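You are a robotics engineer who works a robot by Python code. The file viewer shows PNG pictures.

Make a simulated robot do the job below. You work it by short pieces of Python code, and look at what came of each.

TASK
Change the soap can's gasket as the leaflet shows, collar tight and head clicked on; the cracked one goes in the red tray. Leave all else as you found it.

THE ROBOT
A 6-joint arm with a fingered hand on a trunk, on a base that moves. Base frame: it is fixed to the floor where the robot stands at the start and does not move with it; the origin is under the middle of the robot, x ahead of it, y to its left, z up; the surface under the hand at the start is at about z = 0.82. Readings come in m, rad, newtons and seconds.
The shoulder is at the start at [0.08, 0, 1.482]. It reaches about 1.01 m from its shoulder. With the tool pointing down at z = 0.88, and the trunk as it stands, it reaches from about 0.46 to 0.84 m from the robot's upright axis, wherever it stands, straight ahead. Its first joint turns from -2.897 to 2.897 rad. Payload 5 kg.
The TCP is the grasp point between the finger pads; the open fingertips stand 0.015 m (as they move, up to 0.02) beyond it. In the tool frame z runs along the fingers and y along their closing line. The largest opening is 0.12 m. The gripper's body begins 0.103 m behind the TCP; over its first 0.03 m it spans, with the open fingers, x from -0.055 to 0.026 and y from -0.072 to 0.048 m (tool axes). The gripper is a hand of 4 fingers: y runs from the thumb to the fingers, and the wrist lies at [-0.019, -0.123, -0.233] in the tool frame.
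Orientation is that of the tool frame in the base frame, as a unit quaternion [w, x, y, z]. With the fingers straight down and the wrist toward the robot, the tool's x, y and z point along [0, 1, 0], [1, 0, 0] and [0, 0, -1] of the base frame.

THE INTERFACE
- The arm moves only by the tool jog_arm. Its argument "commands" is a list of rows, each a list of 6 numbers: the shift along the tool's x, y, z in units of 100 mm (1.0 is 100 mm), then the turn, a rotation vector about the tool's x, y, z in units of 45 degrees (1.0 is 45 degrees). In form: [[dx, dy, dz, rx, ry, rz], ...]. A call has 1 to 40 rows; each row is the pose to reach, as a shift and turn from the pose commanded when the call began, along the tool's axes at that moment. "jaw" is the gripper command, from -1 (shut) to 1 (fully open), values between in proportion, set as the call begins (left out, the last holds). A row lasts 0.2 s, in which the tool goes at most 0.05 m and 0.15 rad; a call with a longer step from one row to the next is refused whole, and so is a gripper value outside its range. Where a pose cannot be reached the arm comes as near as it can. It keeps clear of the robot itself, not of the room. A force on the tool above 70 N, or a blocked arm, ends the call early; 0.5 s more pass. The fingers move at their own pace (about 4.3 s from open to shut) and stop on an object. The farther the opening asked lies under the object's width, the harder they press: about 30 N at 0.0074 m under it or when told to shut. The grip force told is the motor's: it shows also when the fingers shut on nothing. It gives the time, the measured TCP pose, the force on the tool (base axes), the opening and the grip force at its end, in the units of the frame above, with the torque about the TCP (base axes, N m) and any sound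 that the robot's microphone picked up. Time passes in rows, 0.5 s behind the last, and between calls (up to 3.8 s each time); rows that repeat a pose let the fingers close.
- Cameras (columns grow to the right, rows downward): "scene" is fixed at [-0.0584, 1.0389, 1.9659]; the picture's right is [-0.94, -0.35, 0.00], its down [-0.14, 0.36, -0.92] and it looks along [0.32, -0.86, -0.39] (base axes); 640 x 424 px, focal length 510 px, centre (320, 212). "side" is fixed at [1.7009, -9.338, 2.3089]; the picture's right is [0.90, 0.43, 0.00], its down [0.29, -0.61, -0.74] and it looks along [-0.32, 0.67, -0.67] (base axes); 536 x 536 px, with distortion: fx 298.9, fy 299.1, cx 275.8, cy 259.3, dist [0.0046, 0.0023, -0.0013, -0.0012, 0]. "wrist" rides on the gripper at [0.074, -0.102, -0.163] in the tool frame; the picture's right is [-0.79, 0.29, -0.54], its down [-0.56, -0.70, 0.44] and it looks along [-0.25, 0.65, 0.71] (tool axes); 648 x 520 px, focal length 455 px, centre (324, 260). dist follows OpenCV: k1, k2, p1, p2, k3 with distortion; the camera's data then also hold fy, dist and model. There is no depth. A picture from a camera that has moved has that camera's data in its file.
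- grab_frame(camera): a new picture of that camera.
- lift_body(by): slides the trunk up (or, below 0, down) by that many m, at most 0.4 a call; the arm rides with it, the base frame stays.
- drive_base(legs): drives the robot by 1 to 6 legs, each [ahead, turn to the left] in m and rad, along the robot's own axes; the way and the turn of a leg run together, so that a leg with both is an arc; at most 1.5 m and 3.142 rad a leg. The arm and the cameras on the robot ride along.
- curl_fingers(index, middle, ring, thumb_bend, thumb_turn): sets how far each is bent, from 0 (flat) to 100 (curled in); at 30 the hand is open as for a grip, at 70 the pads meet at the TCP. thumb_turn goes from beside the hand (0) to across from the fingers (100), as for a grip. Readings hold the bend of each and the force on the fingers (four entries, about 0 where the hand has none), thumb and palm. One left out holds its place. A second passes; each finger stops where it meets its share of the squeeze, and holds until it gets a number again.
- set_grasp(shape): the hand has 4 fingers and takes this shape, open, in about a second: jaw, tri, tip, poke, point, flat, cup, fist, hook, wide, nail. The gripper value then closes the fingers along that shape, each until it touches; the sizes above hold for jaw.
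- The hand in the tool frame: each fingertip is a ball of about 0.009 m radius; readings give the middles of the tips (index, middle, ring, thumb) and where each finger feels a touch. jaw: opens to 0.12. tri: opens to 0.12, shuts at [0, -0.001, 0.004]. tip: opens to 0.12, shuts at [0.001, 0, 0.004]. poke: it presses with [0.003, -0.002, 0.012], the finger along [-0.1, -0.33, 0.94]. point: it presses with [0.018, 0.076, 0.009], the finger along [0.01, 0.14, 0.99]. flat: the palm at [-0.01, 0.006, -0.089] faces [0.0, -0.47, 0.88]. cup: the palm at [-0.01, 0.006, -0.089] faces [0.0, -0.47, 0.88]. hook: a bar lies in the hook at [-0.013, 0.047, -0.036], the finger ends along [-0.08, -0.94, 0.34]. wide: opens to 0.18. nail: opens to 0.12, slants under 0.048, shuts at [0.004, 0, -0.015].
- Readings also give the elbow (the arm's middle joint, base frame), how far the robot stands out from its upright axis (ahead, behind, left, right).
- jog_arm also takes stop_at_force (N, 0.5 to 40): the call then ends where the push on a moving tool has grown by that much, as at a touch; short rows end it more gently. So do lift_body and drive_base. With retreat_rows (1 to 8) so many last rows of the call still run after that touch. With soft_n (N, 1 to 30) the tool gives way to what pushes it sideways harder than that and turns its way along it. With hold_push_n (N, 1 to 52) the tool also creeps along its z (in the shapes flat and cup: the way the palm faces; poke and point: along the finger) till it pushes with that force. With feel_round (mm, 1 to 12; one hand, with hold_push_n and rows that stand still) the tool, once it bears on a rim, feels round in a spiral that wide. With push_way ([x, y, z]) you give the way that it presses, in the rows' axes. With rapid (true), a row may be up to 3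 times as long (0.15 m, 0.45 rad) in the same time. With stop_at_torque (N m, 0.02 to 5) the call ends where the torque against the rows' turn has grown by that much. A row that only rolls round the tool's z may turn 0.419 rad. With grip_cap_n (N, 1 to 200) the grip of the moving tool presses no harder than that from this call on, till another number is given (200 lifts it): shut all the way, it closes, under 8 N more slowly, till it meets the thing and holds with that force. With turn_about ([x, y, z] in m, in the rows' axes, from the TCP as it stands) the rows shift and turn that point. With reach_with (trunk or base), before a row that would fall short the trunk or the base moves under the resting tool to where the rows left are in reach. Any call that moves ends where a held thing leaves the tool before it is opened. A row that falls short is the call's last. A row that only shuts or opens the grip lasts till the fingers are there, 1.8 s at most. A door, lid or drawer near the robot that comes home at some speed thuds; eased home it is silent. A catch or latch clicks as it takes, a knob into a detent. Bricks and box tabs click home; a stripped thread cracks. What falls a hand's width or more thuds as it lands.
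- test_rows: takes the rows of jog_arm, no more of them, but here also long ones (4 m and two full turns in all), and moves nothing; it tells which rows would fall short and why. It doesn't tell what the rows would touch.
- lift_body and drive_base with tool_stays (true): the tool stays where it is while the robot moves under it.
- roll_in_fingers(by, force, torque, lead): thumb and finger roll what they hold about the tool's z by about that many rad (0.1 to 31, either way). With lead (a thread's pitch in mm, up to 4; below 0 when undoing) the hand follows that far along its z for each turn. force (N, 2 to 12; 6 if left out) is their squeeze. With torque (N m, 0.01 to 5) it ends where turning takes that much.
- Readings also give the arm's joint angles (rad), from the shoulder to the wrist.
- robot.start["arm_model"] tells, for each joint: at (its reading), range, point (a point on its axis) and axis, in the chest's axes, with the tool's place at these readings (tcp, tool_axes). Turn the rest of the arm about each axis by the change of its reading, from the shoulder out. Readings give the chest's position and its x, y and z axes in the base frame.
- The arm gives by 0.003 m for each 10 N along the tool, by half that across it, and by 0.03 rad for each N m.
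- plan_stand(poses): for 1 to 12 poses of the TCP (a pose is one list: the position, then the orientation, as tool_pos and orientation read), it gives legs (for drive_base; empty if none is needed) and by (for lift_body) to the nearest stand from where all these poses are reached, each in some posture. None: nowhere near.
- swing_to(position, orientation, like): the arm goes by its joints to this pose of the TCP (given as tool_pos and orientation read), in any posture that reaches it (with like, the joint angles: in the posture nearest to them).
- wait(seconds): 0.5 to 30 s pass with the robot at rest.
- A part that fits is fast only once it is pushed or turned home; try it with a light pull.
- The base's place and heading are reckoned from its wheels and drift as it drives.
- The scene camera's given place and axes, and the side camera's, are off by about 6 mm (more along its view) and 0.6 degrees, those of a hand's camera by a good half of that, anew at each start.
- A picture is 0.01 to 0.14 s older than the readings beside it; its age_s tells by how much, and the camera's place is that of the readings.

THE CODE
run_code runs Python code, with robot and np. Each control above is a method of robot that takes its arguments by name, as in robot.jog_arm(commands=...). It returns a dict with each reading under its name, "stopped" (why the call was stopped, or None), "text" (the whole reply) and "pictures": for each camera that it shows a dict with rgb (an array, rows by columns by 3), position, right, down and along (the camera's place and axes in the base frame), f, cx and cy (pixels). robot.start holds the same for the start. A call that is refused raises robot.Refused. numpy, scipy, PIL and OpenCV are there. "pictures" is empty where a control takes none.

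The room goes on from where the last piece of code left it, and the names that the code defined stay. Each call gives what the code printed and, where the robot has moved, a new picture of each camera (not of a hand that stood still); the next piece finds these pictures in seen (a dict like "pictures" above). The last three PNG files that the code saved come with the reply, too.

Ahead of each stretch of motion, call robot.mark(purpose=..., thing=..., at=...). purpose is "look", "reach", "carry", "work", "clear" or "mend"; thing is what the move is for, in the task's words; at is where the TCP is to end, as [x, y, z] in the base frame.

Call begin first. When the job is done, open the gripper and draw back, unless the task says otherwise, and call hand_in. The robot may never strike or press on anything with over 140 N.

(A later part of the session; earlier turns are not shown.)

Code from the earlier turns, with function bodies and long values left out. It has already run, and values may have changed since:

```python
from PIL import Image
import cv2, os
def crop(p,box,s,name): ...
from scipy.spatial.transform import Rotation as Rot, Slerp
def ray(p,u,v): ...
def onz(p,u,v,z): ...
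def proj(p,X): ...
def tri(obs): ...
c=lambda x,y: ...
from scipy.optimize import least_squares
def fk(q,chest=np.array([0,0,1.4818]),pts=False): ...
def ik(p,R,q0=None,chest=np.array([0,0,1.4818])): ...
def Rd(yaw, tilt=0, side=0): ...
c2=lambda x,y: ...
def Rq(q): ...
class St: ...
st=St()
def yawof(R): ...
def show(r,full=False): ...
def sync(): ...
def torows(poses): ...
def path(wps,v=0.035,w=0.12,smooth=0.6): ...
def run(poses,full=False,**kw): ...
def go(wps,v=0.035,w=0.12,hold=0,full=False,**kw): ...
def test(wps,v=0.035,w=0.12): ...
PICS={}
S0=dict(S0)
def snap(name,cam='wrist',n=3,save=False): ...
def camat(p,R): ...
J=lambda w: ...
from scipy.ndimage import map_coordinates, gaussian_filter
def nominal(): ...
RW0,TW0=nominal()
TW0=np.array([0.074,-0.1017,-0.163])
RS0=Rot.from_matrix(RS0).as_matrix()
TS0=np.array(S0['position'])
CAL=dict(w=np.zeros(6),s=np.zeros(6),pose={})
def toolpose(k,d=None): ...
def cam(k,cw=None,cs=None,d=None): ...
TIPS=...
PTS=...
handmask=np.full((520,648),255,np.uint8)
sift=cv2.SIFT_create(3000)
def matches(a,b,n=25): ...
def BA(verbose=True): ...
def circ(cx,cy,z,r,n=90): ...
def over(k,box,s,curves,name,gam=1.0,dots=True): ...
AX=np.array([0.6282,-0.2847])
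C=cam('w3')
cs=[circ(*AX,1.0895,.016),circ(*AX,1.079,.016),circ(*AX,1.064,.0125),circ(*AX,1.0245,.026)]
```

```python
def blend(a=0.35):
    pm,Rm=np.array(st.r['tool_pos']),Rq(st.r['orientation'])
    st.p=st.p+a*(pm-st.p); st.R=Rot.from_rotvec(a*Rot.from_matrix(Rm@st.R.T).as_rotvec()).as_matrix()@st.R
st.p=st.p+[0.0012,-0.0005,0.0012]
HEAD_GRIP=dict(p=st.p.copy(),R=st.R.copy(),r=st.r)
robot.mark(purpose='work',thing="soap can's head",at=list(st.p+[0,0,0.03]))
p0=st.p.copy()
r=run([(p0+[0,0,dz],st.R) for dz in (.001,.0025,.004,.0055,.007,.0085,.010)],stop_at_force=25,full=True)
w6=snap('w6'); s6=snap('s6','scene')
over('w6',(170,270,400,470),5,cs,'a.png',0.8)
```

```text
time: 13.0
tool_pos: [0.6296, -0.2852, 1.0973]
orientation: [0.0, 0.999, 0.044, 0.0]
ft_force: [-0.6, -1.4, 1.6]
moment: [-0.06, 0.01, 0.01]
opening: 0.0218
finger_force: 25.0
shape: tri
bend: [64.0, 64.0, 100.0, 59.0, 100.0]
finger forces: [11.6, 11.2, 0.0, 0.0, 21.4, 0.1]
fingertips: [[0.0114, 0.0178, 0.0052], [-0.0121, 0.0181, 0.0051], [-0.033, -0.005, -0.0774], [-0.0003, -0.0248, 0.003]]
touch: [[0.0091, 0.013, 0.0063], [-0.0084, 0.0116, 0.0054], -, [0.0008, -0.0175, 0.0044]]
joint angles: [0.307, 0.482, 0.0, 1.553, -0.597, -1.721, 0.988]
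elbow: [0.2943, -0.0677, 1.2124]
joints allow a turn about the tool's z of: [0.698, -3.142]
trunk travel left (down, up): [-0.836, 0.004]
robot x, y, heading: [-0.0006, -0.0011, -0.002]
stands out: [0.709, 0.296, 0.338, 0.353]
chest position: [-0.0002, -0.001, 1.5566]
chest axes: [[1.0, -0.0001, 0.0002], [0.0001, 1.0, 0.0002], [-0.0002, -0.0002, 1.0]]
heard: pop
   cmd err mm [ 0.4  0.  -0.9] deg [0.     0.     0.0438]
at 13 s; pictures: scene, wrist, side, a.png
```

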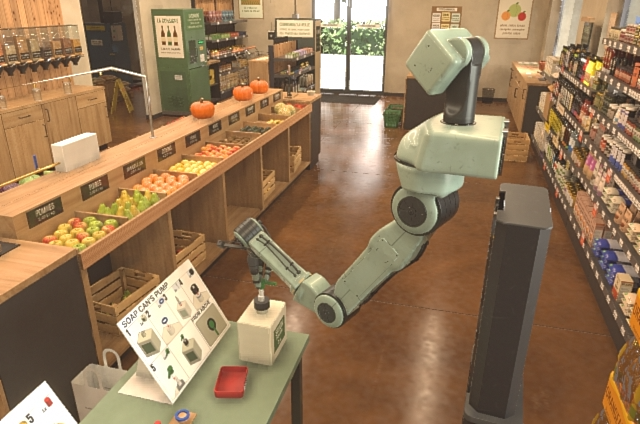

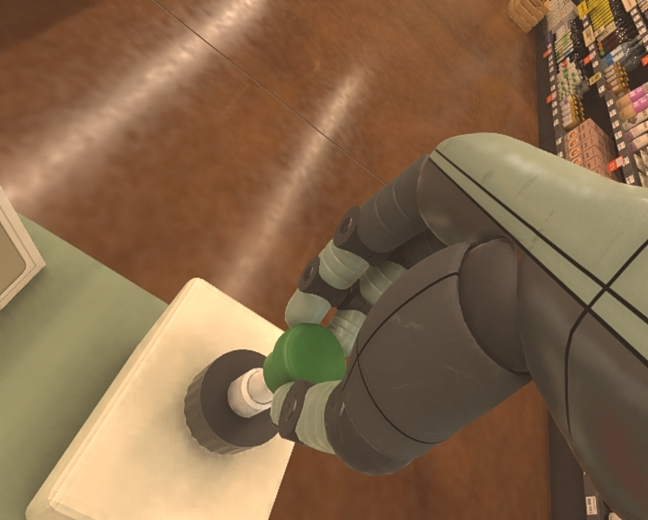

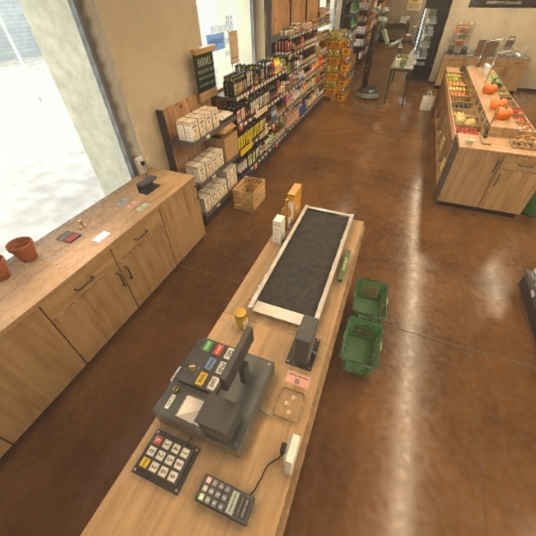

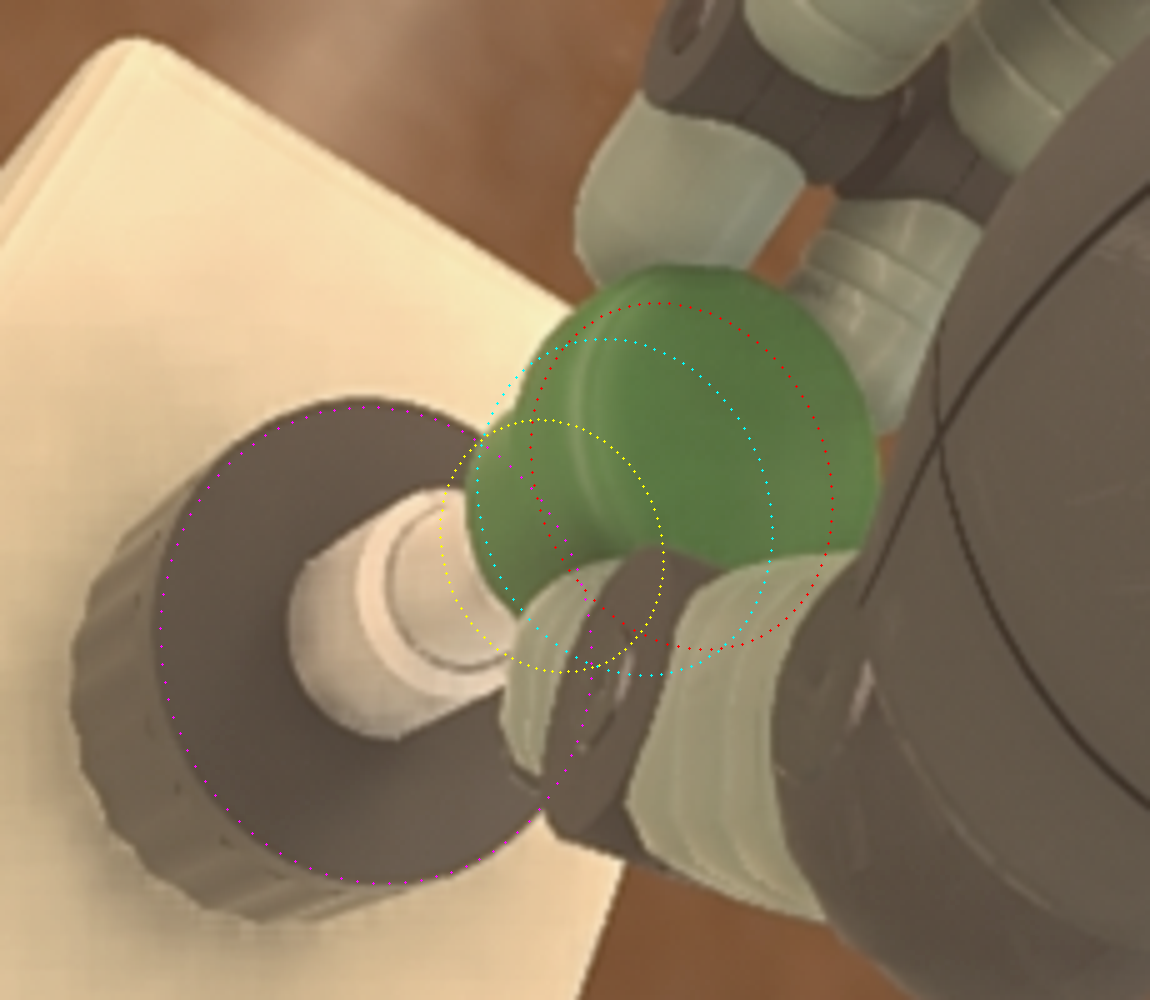

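```python
robot.mark(purpose='carry',thing="soap can's head",at=[0.57,0.08,0.848])
p0=st.p.copy()
ps=[(p0+[0,0,dz],st.R) for dz in (.005,.013,.023)]
sp,sR=st.p,st.R; st.p=ps[-1][0]
ps+=path([(p0+[0,0.004,0.040],Rd(-85)),([0.60,-0.12,1.13],Rd(-35)),([0.57,0.07,1.04],Rd(20))],w=0.135,smooth=0.4); st.p=sp
print(len(ps),robot.test_rows(commands=torows(ps))['text'])
r=run(ps); blend()
w7=snap('w7'); s7=snap('s7','scene',5)
crop(s7,(235,270,295,330),15,'a.png')
```

```text
19 every row is in reach
fingertips at the last pose, as now bent (base frame): [[0.583, 0.087, 1.034], [0.591, 0.066, 1.035], [0.577, 0.038, 1.117], [0.546, 0.062, 1.037]]
t 17.9 stopped None pos [0.5689, 0.07, 1.0407] yaw 19.8 z [-0.0012 -0.0016 -1.    ] F [-0.3, -0.4, -0.1] M [-0.04, 0.0, -0.02] open 0.0222 grip 25.3 [12.7, 10.9, 0.0, 0.0, 22.8, 0.0]
    touch : [[0.0082, 0.013, 0.0045], [-0.0084, 0.0117, 0.005], None, [-0.0004, -0.0182, 0.0034]]
    joints allow a turn about the tool's z of : [1.745, -1.396]
   cmd err mm [-1.1  0.   0.7] deg [-0.0939  0.0657 -0.2094]
at 18 s; pictures: scene, wrist, side, a.png
```

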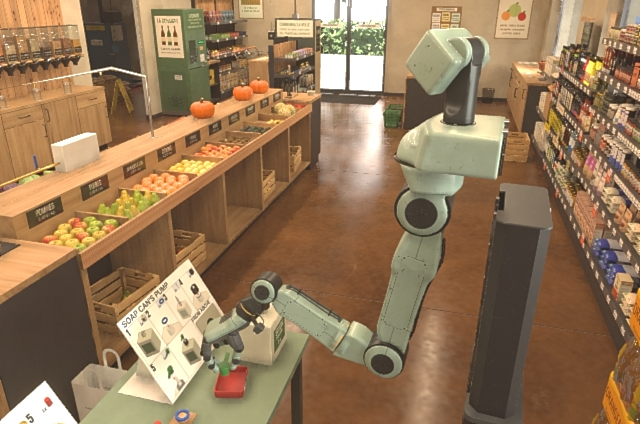

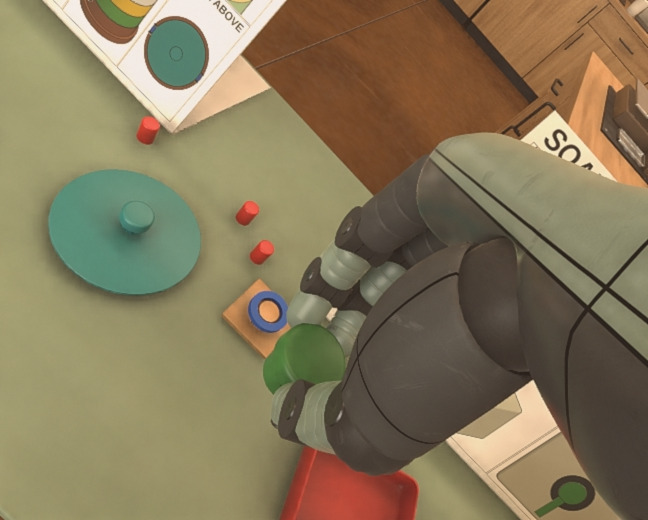

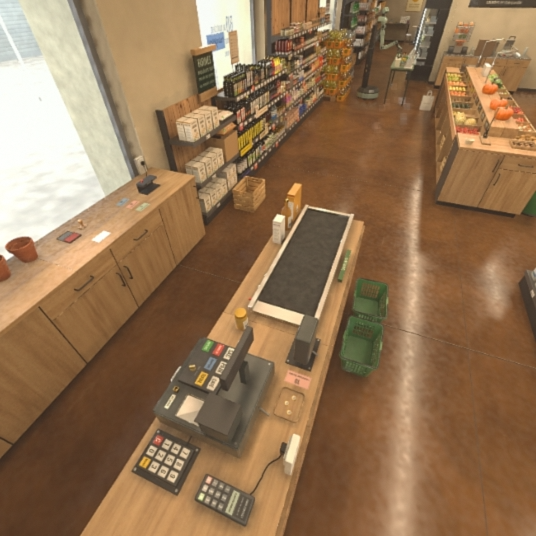

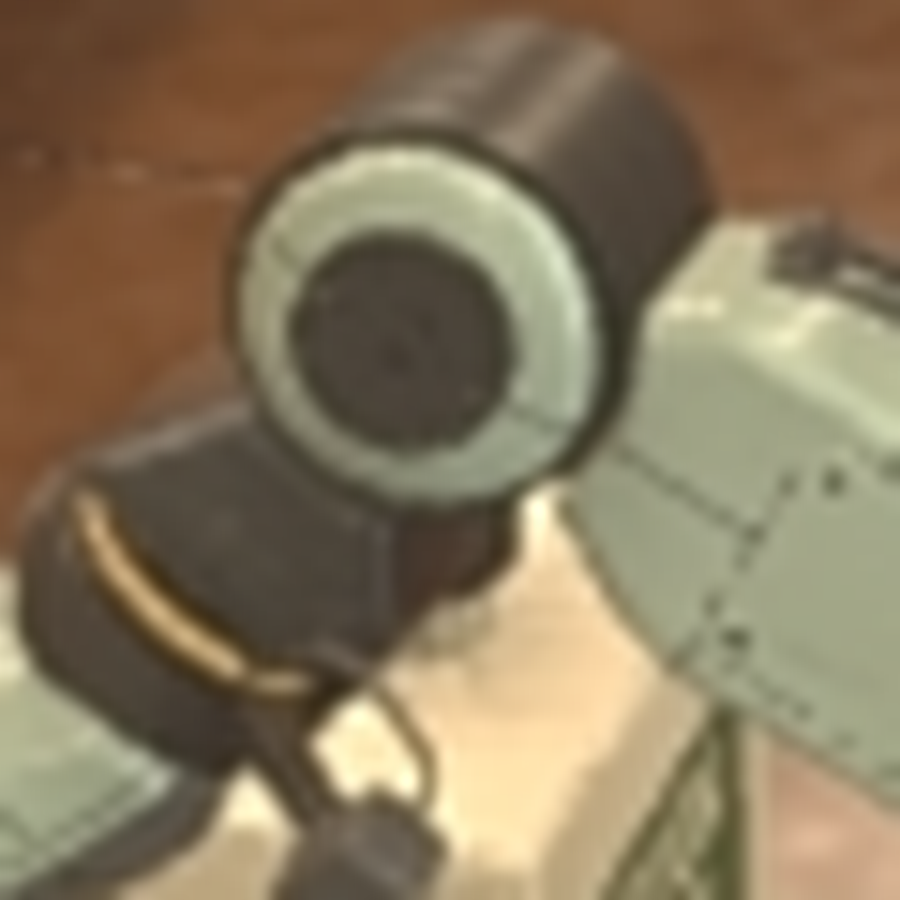

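```python
def topview(k,x0,x1,y0,y1,z,res=0.001,grid=0.05,name=None):
    C=cam(k);xs=np.arange(x1,x0,-res);ys=np.arange(y1,y0,-res)
    G=np.stack(list(np.meshgrid(xs,ys,indexing='ij'))+[np.full((len(xs),len(ys)),z)],-1)
    uv=proj(C,G).astype(np.float32)-0.5
    im=cv2.remap(PICS[k]['rgb'],uv[...,0],uv[...,1],cv2.INTER_CUBIC)
    if grid:
        for x in np.arange(np.ceil(x0/grid)*grid,x1,grid):
            i=int(round((x1-x)/res));im[min(i,len(xs)-1),::3]=255;cv2.putText(im,'%.2f'%x,(2,i-2),0,0.4,(255,255,0))
        for y in np.arange(np.ceil(y0/grid)*grid,y1,grid):
            j=int(round((y1-y)/res));im[::3,min(j,len(ys)-1)]=255;cv2.putText(im,'%.2f'%y,(j+2,12),0,0.4,(255,255,0))
    if name: Image.fromarray(im).save(name)
    return im
topview('w7',0.4,0.95,-0.45,0.5,0.82,0.0008,name='a.png');topview('s2',0.4,0.95,-0.45,0.5,0.82,0.0008,name='b.png')
crop(w7,(210,265,310,365),10,'c.png')
print(tri([(cam('w7'),267.5,311),(cam('s0'),*c(412,922))]))
print(tri([(cam('w7'),265.5,246),(cam('s0'),*c(287,962))]))
```

```text
(array([0.7034, 0.095 , 0.843 ]), [array([ 0.23  , -0.1868]), array([0.0713, 0.0647])])
(array([0.7519, 0.147 , 0.8443]), [array([-0.1071,  0.0724]), array([-0.0305, -0.0353])])
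at 18 s; pictures: a.png, b.png, c.png
```

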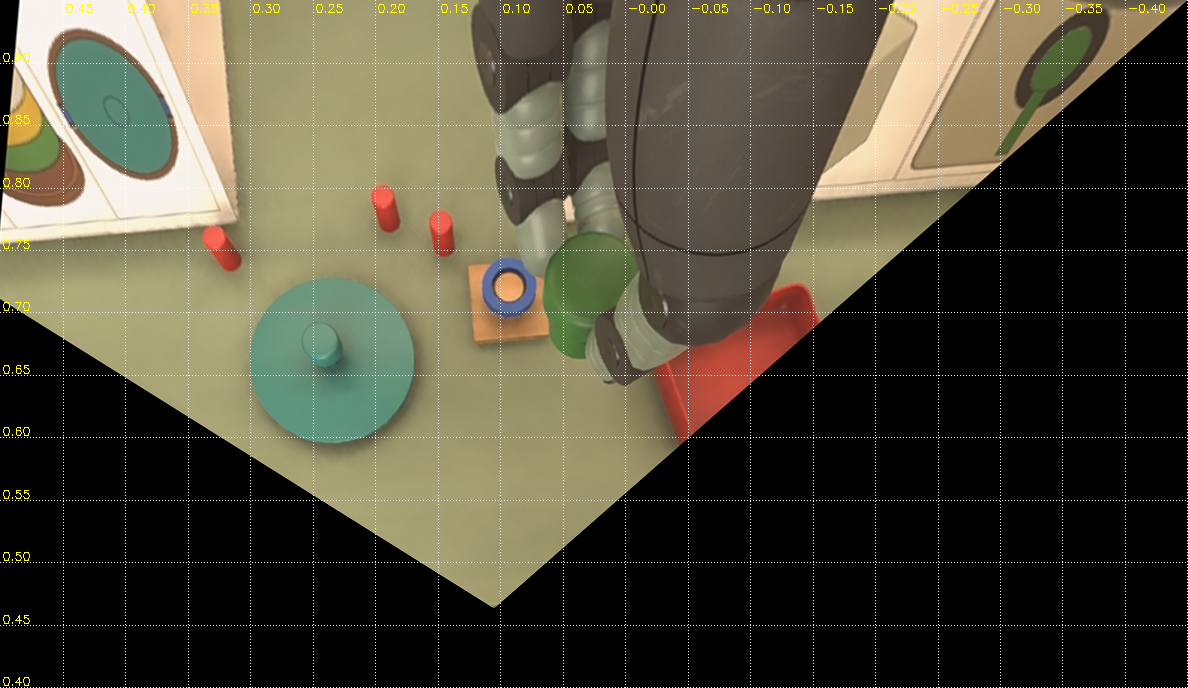

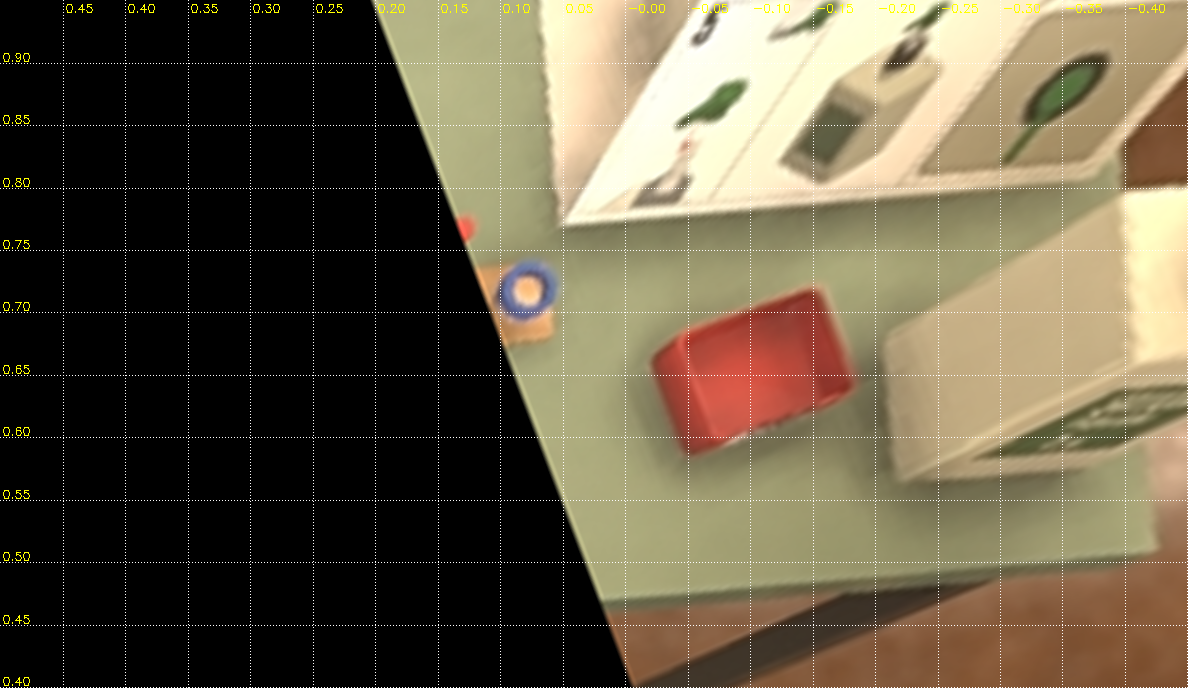

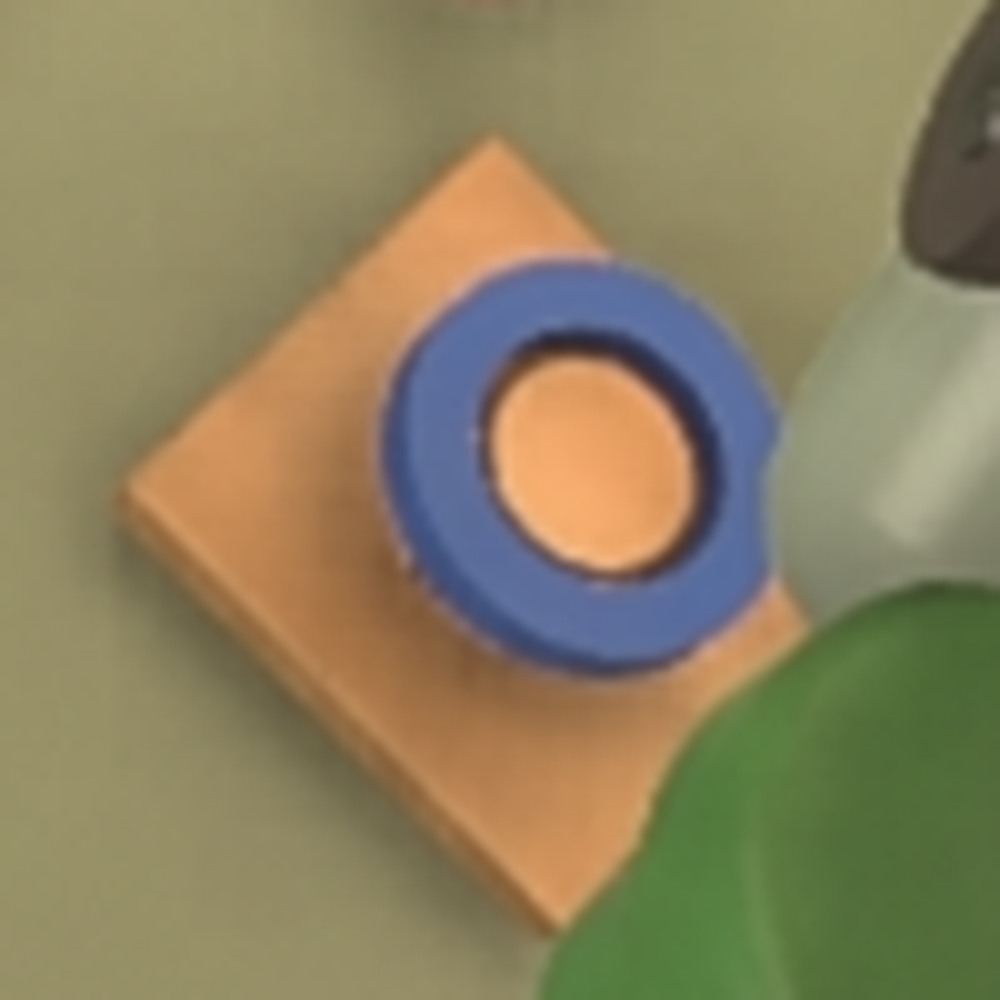

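```python
PTS['gask']=[('w7',267.5,311,1),('s0',*c(412,922),.6)]
PTS['peg']=[('w7',265.5,246,1),('s0',*c(287,962),.8)]
PTS['ltl'].append(('w7',555,110,1))
robot.mark(purpose='carry',thing="soap can's head",at=[0.53,0.16,0.849])
wp=[([0.53,0.16,0.90],Rd(20)),([0.53,0.16,0.86],Rd(20))]
test(wp)
r=go(wp); blend()
w8=snap('w8')
p0=st.p.copy()
r=run([(p0-[0,0,0.0015*i],st.R) for i in range(1,15)],stop_at_force=3,full=True)
w9=snap('w9')
```

```text
every row is in reach
fingertips at the last pose, as now bent (base frame): [[0.543, 0.177, 0.854], [0.551, 0.156, 0.855], [0.537, 0.128, 0.936], [0.507, 0.152, 0.856]]
t 19.9 stopped None pos [0.5311, 0.1602, 0.859] yaw 19.8 z [-0.0012 -0.0016 -1.    ] F [0.2, -0.4, -0.1] M [-0.01, 0.01, 0.01] open 0.0222 grip 24.5 [12.7, 11.0, 0.0, 0.0, 22.7, 0.0]
    touch : [[0.0081, 0.0134, 0.0048], [-0.0089, 0.0127, 0.0057], None, [-0.0003, -0.0174, 0.0045]]
    joints allow a turn about the tool's z of : [2.793, -2.443]
   cmd err mm [ 1.1  0.2 -1. ] deg [-0.0939  0.0657 -0.2094]
time: 22.6
tool_pos: [0.5303, 0.162, 0.8462]
orientation: [0.0, 0.575, 0.818, -0.001]
ft_force: [0.3, -0.2, 0.4]
moment: [0.01, 0.01, 0.0]
opening: 0.0223
finger_force: 24.9
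shape: tri
bend: [64.0, 64.0, 100.0, 59.0, 100.0]
finger forces: [12.8, 11.7, 0.0, 0.0, 23.5, 0.0]
fingertips: [[0.0114, 0.0178, 0.0052], [-0.0121, 0.0181, 0.0051], [-0.033, -0.005, -0.0774], [-0.0009, -0.0254, 0.0029]]
touch: [[0.0083, 0.0132, 0.0052], [-0.0082, 0.012, 0.0054], -, [0.0, -0.0177, 0.0043]]
joint angles: [-0.29, -0.044, 0.0, 1.527, 0.044, -0.838, -0.077]
elbow: [0.1007, 0.0077, 1.1466]
joints allow a turn about the tool's z of: [2.618, -2.269]
trunk travel left (down, up): [-0.835, 0.005]
robot x, y, heading: [-0.0006, -0.0011, -0.002]
stands out: [0.6, 0.296, 0.338, 0.338]
chest position: [0.0001, -0.0006, 1.5565]
chest axes: [[1.0, 0.0, -0.0001], [0.0, 1.0, -0.0001], [0.0001, 0.0001, 1.0]]
stopped in row 11: the force on the tool changed by as much as was asked; the commanded pose now lies on the row's line, as far along as the tool got
   cmd err mm [-0.085  1.93   7.55 ] deg [-0.061   0.0427 -0.1361]
at 23 s; pictures: scene, wrist, side
```

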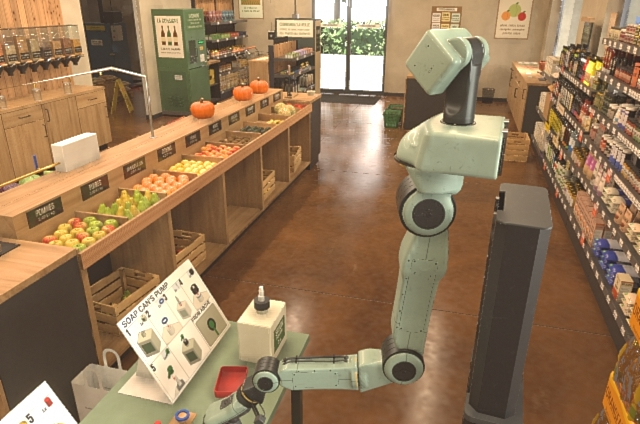

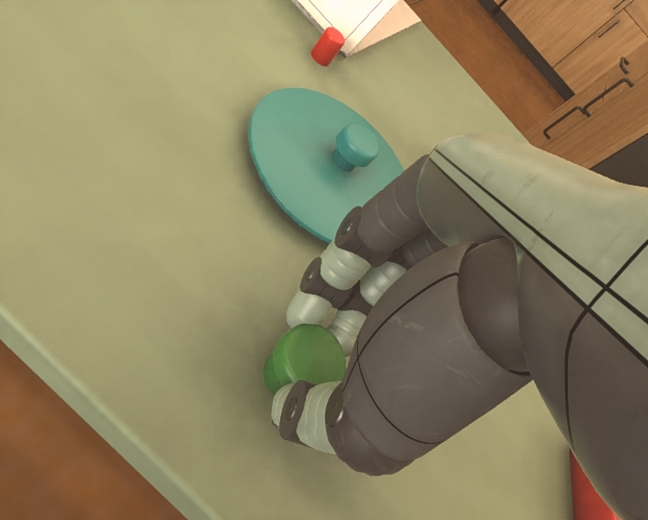

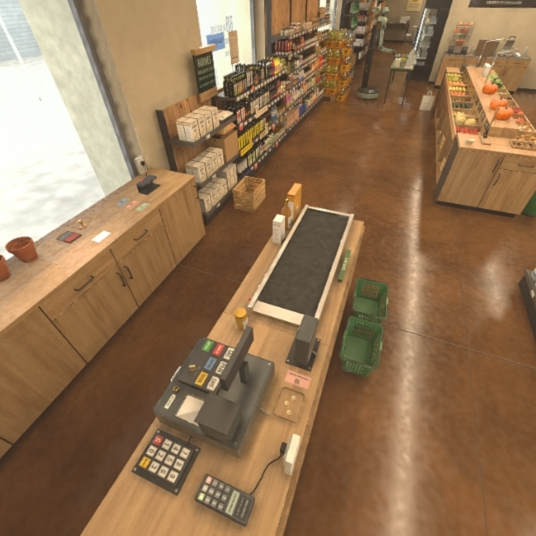

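```python
st.p=np.array([0.5304,0.1605,0.846]); st.R=PICS['w8']['cmd'][1]
def run(poses,full=False,**kw):
    p0,R0=st.p.copy(),st.R.copy()
    r=robot.jog_arm(commands=torows(poses),**kw)
    st.p,st.R=np.array(poses[-1][0],float),poses[-1][1]
    if r['stopped'] and 'line' in r['stopped'] and 'hold_push_n' not in kw and 'soft_n' not in kw:
        pm,Rm=np.array(r['tool_pos']),Rq(r['orientation']);al=[(p0,R0)]+list(poses);best=None
        for (a,Ra),(b,Rb) in zip(al[:-1],al[1:]):
            rv=Rot.from_matrix(Rb@Ra.T).as_rotvec()
            for t in np.linspace(0,1,21):
                p=np.array(a)*(1-t)+np.array(b)*t;R=Rot.from_rotvec(rv*t).as_matrix()@Ra
                e=np.sum((p-pm)**2)+(0.3*Rot.from_matrix(R.T@Rm).magnitude())**2
                if best is None or e<best[0]: best=(e,p,R)
        st.p,st.R=best[1],best[2]; show(r,full)
    else:
        show(r,full)
        if r['stopped'] or 'hold_push_n' in kw or 'soft_n' in kw: sync()
    return r
HEAD_SET=dict(p=st.p.copy(),R=st.R.copy(),r=st.r)
robot.mark(purpose='clear',thing="soap can's head",at=[0.53,0.16,0.90])
r=run([(st.p,st.R)],jaw=J(0.05))
w10=snap('w10')
r=go([(st.p+[0,0,0.05],st.R)],v=0.025,jaw=J(0.075)); blend()
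w11=snap('w11'); s11=snap('s11','scene',5)
crop(w10,(190,270,420,470),4,'a.png');crop(w11,(190,270,420,470),4,'b.png')
over('s11',(240,270,290,325),18,[circ(*AX,1.075,.0055),circ(*AX,1.062,.008),circ(*AX,1.044,.011),circ(*AX,1.0245,.026),circ(*AX,0.999,.026),circ(*AX,0.98,.019)],'c.png')
```

```text
t 24.3 stopped None pos [0.5304, 0.162, 0.8461] yaw 19.8 z [-0.0012 -0.0016 -1.    ] F [-0.5, -0.5, 1.0] M [-0.03, 0.02, -0.02] open 0.0512 grip 0.1 [0.0, 0.0, 0.0, 0.0, 0.0, 0.1]
    mean force : [0.21, 0.19, 0.37]
    joints allow a turn about the tool's z of : [2.618, -2.269]
   cmd err mm [0.  1.5 0.1] deg [-0.061   0.0427 -0.1361]
t 25.6 stopped None pos [0.529, 0.1618, 0.8962] yaw 19.8 z [-0.0012 -0.0016 -1.    ] F [-0.3, 1.1, 0.8] M [0.02, 0.0, 0.01] open 0.0735 grip 0.1 [0.0, 0.0, 0.0, 0.0, 0.0, 0.0]
    joints allow a turn about the tool's z of : [2.793, -2.967]
   cmd err mm [-1.4  1.3  0.2] deg [-0.061   0.0427 -0.1361]
at 26 s; pictures: scene, wrist, side, a.png, b.png, c.png
```

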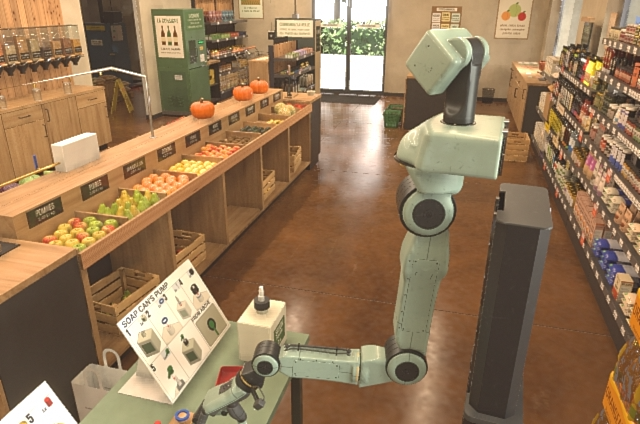

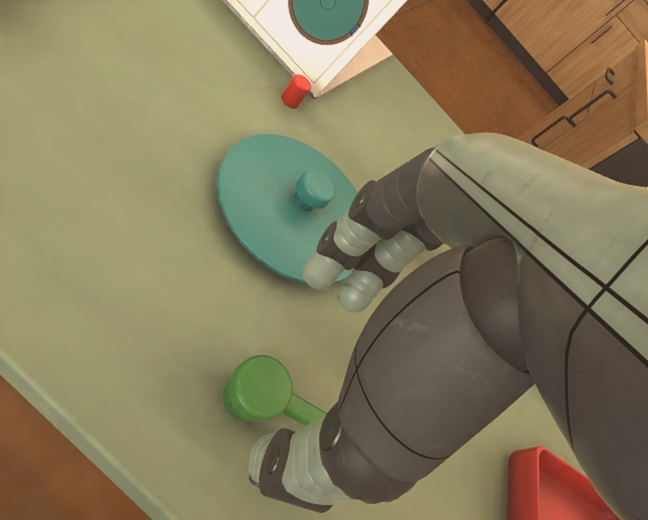

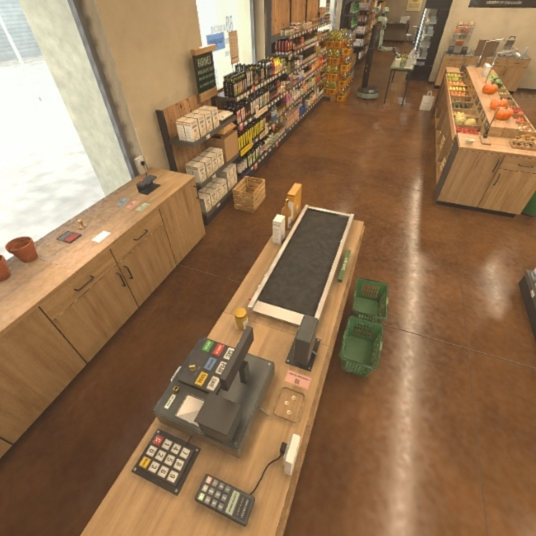

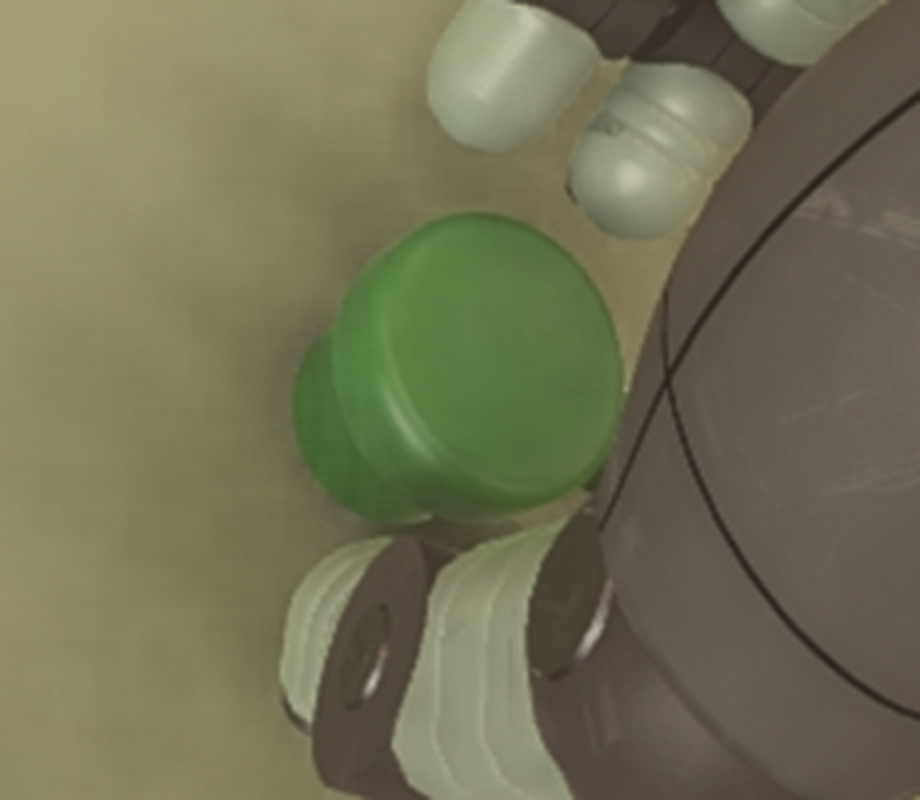

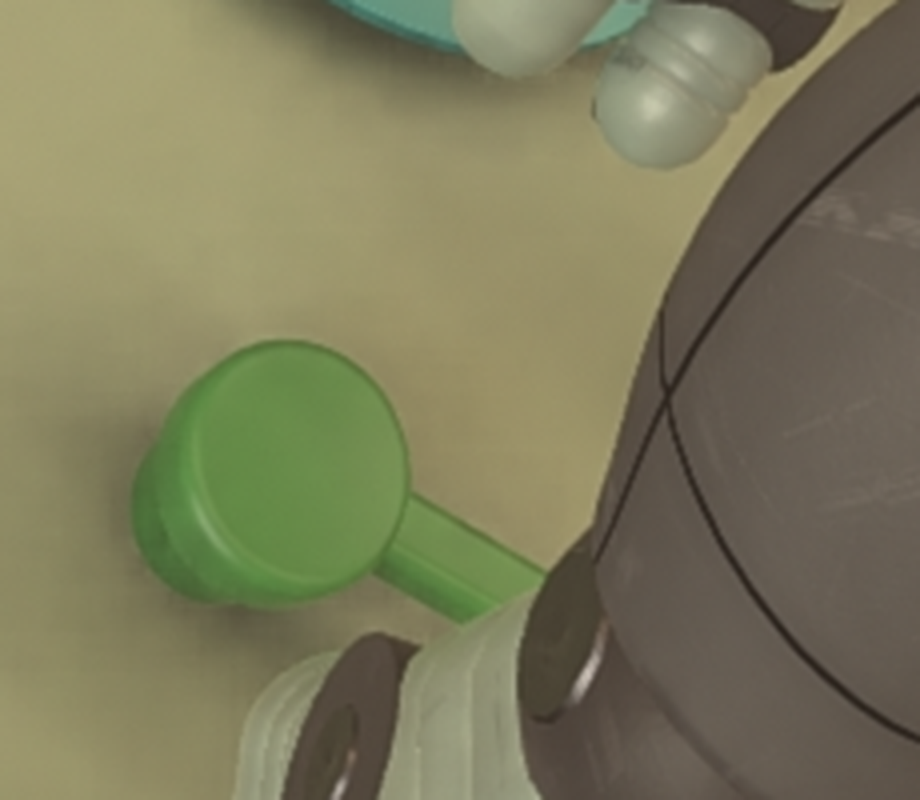

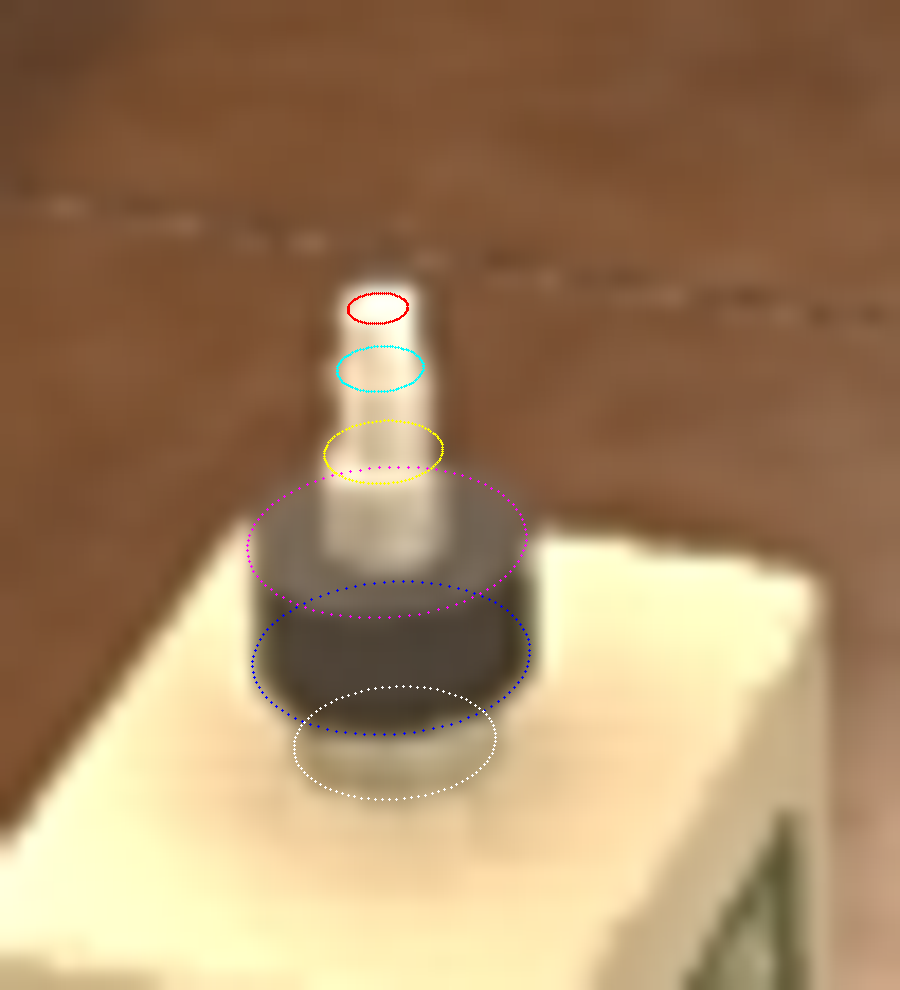

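```python
CH=np.array([0,-0.0007,1.5565])
for z in (1.018,1.03,1.10,1.13):
    for sg in (1,-1):
        q=None;s=''
        for yaw in range(-20,-20+sg*181,sg*10):
            q,e=ik(np.array([0.629,-0.284,z]),Rd(yaw),q,CH)
            if e<1e-4: s=f'{yaw} {q.round(2)}'
            else: break
        print(z,s)
wp=[([0.56,0.08,1.06],Rd(-10)),([0.61,-0.17,1.125],Rd(-75)),([0.629,-0.284,1.115],Rd(-110)),([0.629,-0.284,1.018],Rd(-130))]
print(len(path(wp,w=0.135)));test(wp,w=0.135)
print(robot.test_rows(commands=torows(wp+[([0.629,-0.284,1.018],Rd(y)) for y in range(-110,91,10)]))['text'])
```

```text
1.018 70 [ 0.66  0.83  0.    0.68  0.62 -1.7  -1.86]
1.018 -140 [ 0.29  0.81  0.    0.73 -0.56 -1.88  2.07]
1.03 70 [ 0.66  0.82  0.    0.73  0.62 -1.74 -1.83]
1.03 -150 [ 0.31  0.9   0.    0.58 -0.49 -1.91  2.25]
1.1 90 [ 0.62  0.97  0.    0.64  0.56 -1.96 -2.07]
1.1 -120 [ 0.27  0.67  0.    1.23 -0.69 -1.98  1.56]
1.13 70 [ 0.66  0.83  0.    1.01  0.67 -1.97 -1.65]
1.13 -110 [ 0.27  0.63  0.    1.38 -0.71 -1.97  1.35]
23
every row is in reach
fingertips at the last pose, as now bent (base frame): [[0.61, -0.326, 1.012], [0.592, -0.312, 1.013], [0.61, -0.257, 1.083], [0.661, -0.248, 1.015]]
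would fall short: row 25 (row 25: the arm is stretched; short by 0.001 m and 0.14 rad; the last pose is in reach with the trunk moved by -0.05 m; with reach_with the robot looks for a place from which the rows are in reach)
fingertips at the last pose, as now bent (base frame): [[0.619, -0.238, 1.013], [0.642, -0.238, 1.014], [0.664, -0.292, 1.083], [0.631, -0.331, 1.014]]
at 26 s; pictures: scene, wrist, side
```

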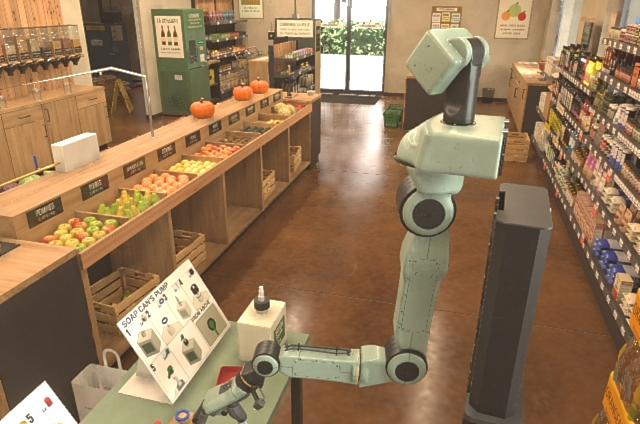

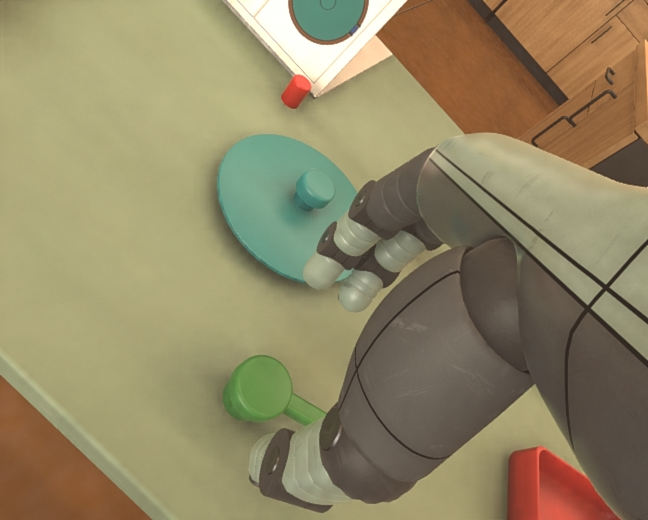

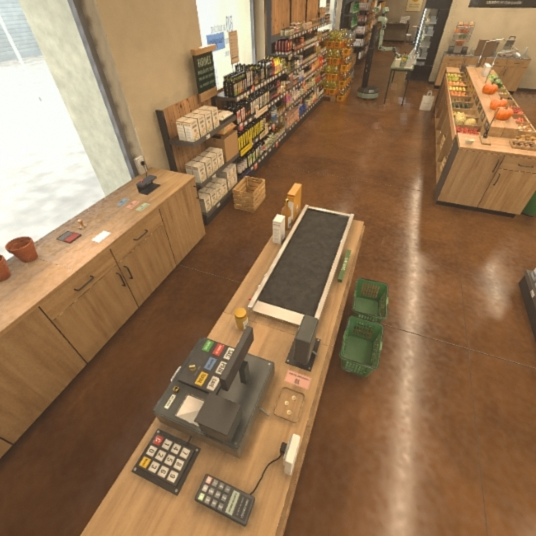

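```python
robot.mark(purpose='reach',thing="collar",at=[0.629,-0.284,1.017])
r=go([([0.56,0.08,1.06],Rd(-10)),([0.61,-0.17,1.125],Rd(-75)),([0.629,-0.284,1.11],Rd(-110))],w=0.135); blend()
w12=snap('w12')
cs=[circ(*AX,1.076,.0055),circ(*AX,1.062,.008),circ(*AX,1.043,.011),circ(*AX,1.0245,.026),circ(*AX,0.999,.026)]
over('w12',(170,310,350,470),6,cs,'a.png',0.8)
```

```text
t 30.0 stopped None pos [0.63, -0.2833, 1.11] yaw -109.9 z [-0.0013  0.0043 -1.    ] F [-0.5, 0.2, 0.3] M [0.0, 0.0, 0.0] open 0.0736 grip 0.1 [0.0, 0.0, 0.0, 0.0, 0.0, 0.1]
    joints allow a turn about the tool's z of : [0.175, -3.665]
   cmd err mm [1.  0.7 0. ] deg [0.2456 0.073  0.077 ]
at 30 s; pictures: scene, wrist, side, a.png
```

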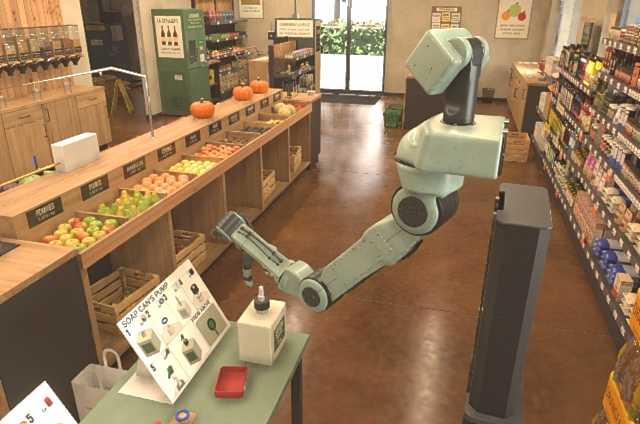

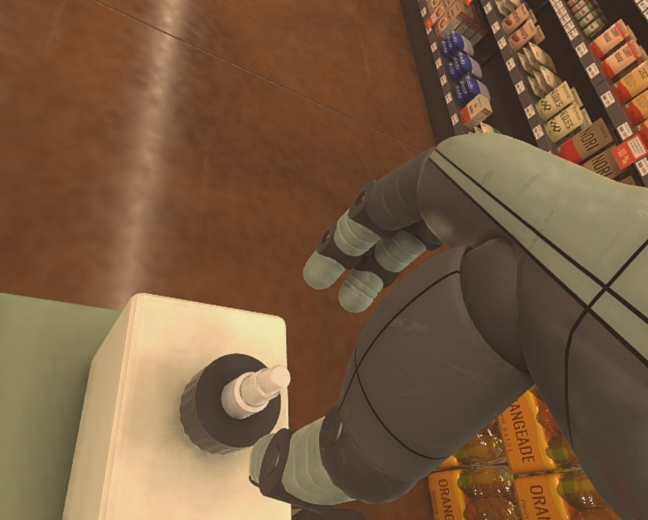

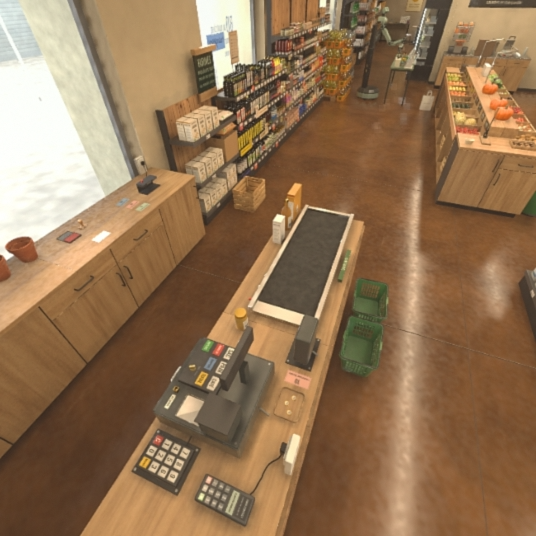

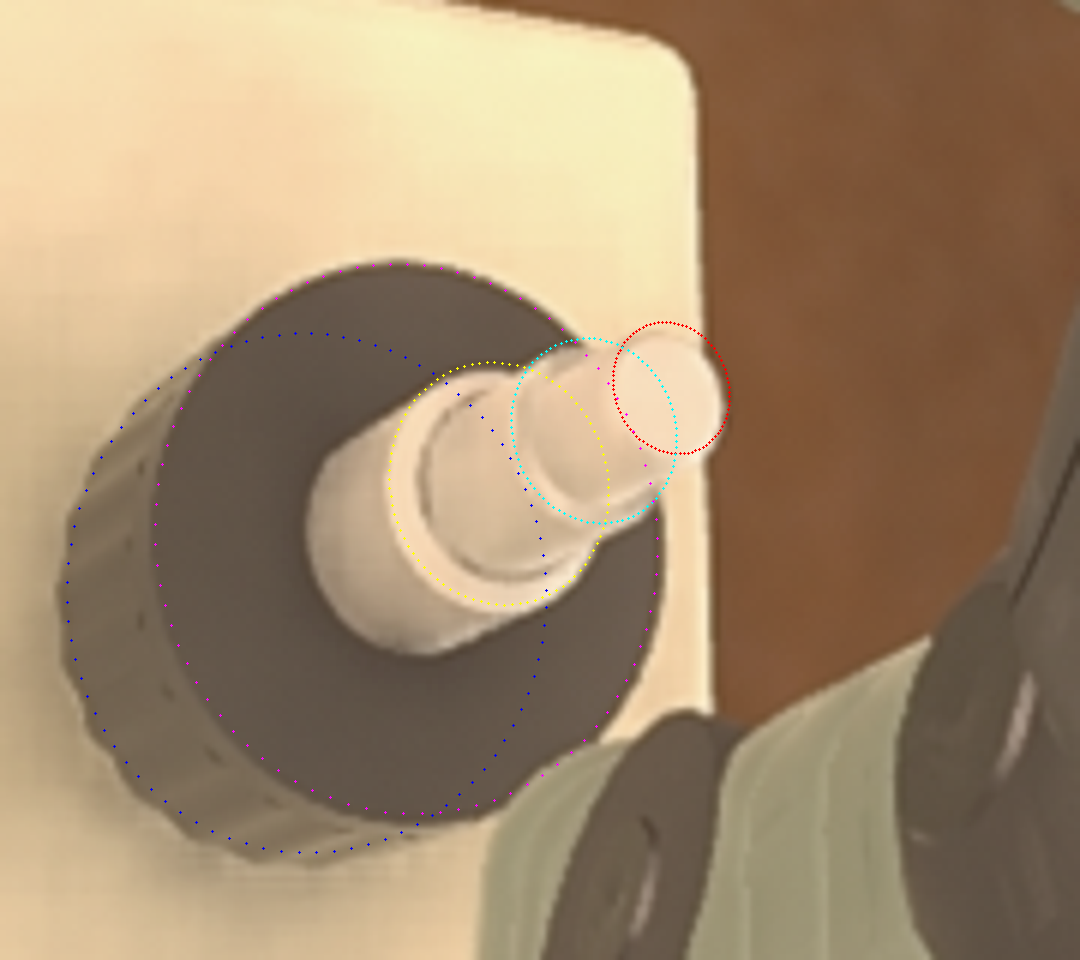

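```python
def fitcirc(k,cx,cy,z,r,rng=4,fixr=False,ang=None,thr=4,mask=None,verbose=True):
    C=cam(k);im=gaussian_filter(np.log(PICS[k]['rgb'].astype(float)+40)*100,(0.6,0.6,0))
    im=gaussian_filter(PICS[k]['rgb'].astype(float),(0.6,0.6,0))
    x=np.array([cx,cy,r])
    for it,rg in enumerate((rng,2.0,1.2)):
        a=np.linspace(0,2*np.pi,120,endpoint=False)
        n3=np.c_[np.cos(a),np.sin(a),0*a];P3=np.array([x[0],x[1],z])+x[2]*n3
        uv=proj(C,P3);tg=np.roll(uv,-1,0)-np.roll(uv,1,0);n=np.c_[tg[:,1],-tg[:,0]];n/=np.linalg.norm(n,axis=1)[:,None]
        ia=np.degrees(np.arctan2(*(uv-uv.mean(0)).T[::-1]))%360
        ts=np.arange(-rg,rg+.01,0.1);E=[]
        for i in range(len(a)):
            if ang and not any((ia[i]-lo_)%360<=(hi_-lo_)%360 for lo_,hi_ in ang): continue
            q=uv[i]+ts[:,None]*n[i]
            f=lambda o:np.stack([map_coordinates(im[...,c_],[q[:,1]-.5+o*n[i,1],q[:,0]-.5+o*n[i,0]],order=1) for c_ in range(3)],1)
            g=np.linalg.norm(f(.6)-f(-.6),axis=1);j=g.argmax()
            if 0<j<len(ts)-1 and g[j]>thr: E.append(onz(C,*q[j],z)[:2])
        E=np.array(E)
        s=least_squares(lambda y:np.r_[(np.linalg.norm(E-y[:2],axis=1)-y[2])/0.0002,np.full(200 if fixr else 1,(y[2]-r)/(0.0002 if fixr else 0.002))],x,loss='cauchy',x_scale=0.001);x=s.x
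    inl=(np.abs(s.fun[:len(E)])<1.5).sum()
    uv=proj(C,[x[0],x[1],z])
    if verbose: print(k,'c',x[:2].round(4),'r %.4f'%x[2],'inl',inl,len(E),'px',uv.round(1))
    return x,uv
obs=[('s1',*c2(368,300),.7)]
for k in ('w2','w3','w4','w6','w12'):
    x,uv=fitcirc(k,*AX,1.0245,.0265); obs.append((k,*uv,.4))
PTS['collar']=obs
PTS['lbr']+= [('w4',46,259,1)]
matches('w3','w4',8);matches('w3','w12',8);matches('w4','w12',8)
X=BA()
```

```text
w2 c [ 0.6283 -0.2859] r 0.0268 inl 87 90 px [217.6 456.7]
w3 c [ 0.6277 -0.2855] r 0.0268 inl 88 91 px [236.5 397.6]
w4 c [ 0.6285 -0.2841] r 0.0267 inl 77 89 px [253.5 392.3]
w6 c [ 0.6287 -0.285 ] r 0.0267 inl 87 92 px [247.1 396. ]
w12 c [ 0.6279 -0.2843] r 0.0267 inl 100 104 px [240.2 398.5]
w3 w4 145 25
w3 w12 5 4
w4 w12 0 0
rms 0.7910695378502322 
w [ 0.0042  0.0006 -0.0006  0.0053 -0.0035  0.0005] [0.0009 0.001  0.0016 0.004  0.0034 0.0026] 
s [ 0.0009 -0.0013 -0.0004  0.0004  0.0088 -0.007 ] [0.0044 0.0046 0.0061 0.0027 0.0026 0.0034]
tips res [ 0.2  1.1 -1.  -0.2  1.2 -0.  -0.4 -0.9  0.1  0.5 -0.1  0.3  0.2  0.3  1.3 -0.4  0.1  0.5 -0.4 -0.3 -0.3 -1.3  0.1 -0.5]
head [ 0.6287 -0.2843  1.0899] [0.0006 0.0011 0.0018]
collar [ 0.6286 -0.2848  1.0248] [0.0005 0.0006 0.0017]
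lbr [ 0.8047 -0.3653  0.8257] [0.0018 0.0023 0.0045]
ltr [ 0.9557 -0.3529  1.0835] [0.005  0.0039 0.0042]
lbl [0.7722 0.0528 0.8209] [0.0017 0.0013 0.0032]
ltl [0.9224 0.0664 1.0824] [0.0021 0.0013 0.0021]
gask [0.704  0.0956 0.8418] [0.0026 0.0014 0.0037]
peg [0.7529 0.1478 0.8434] [0.003  0.0015 0.0038]
at 30 s; pictures: none, as the robot has not moved
```

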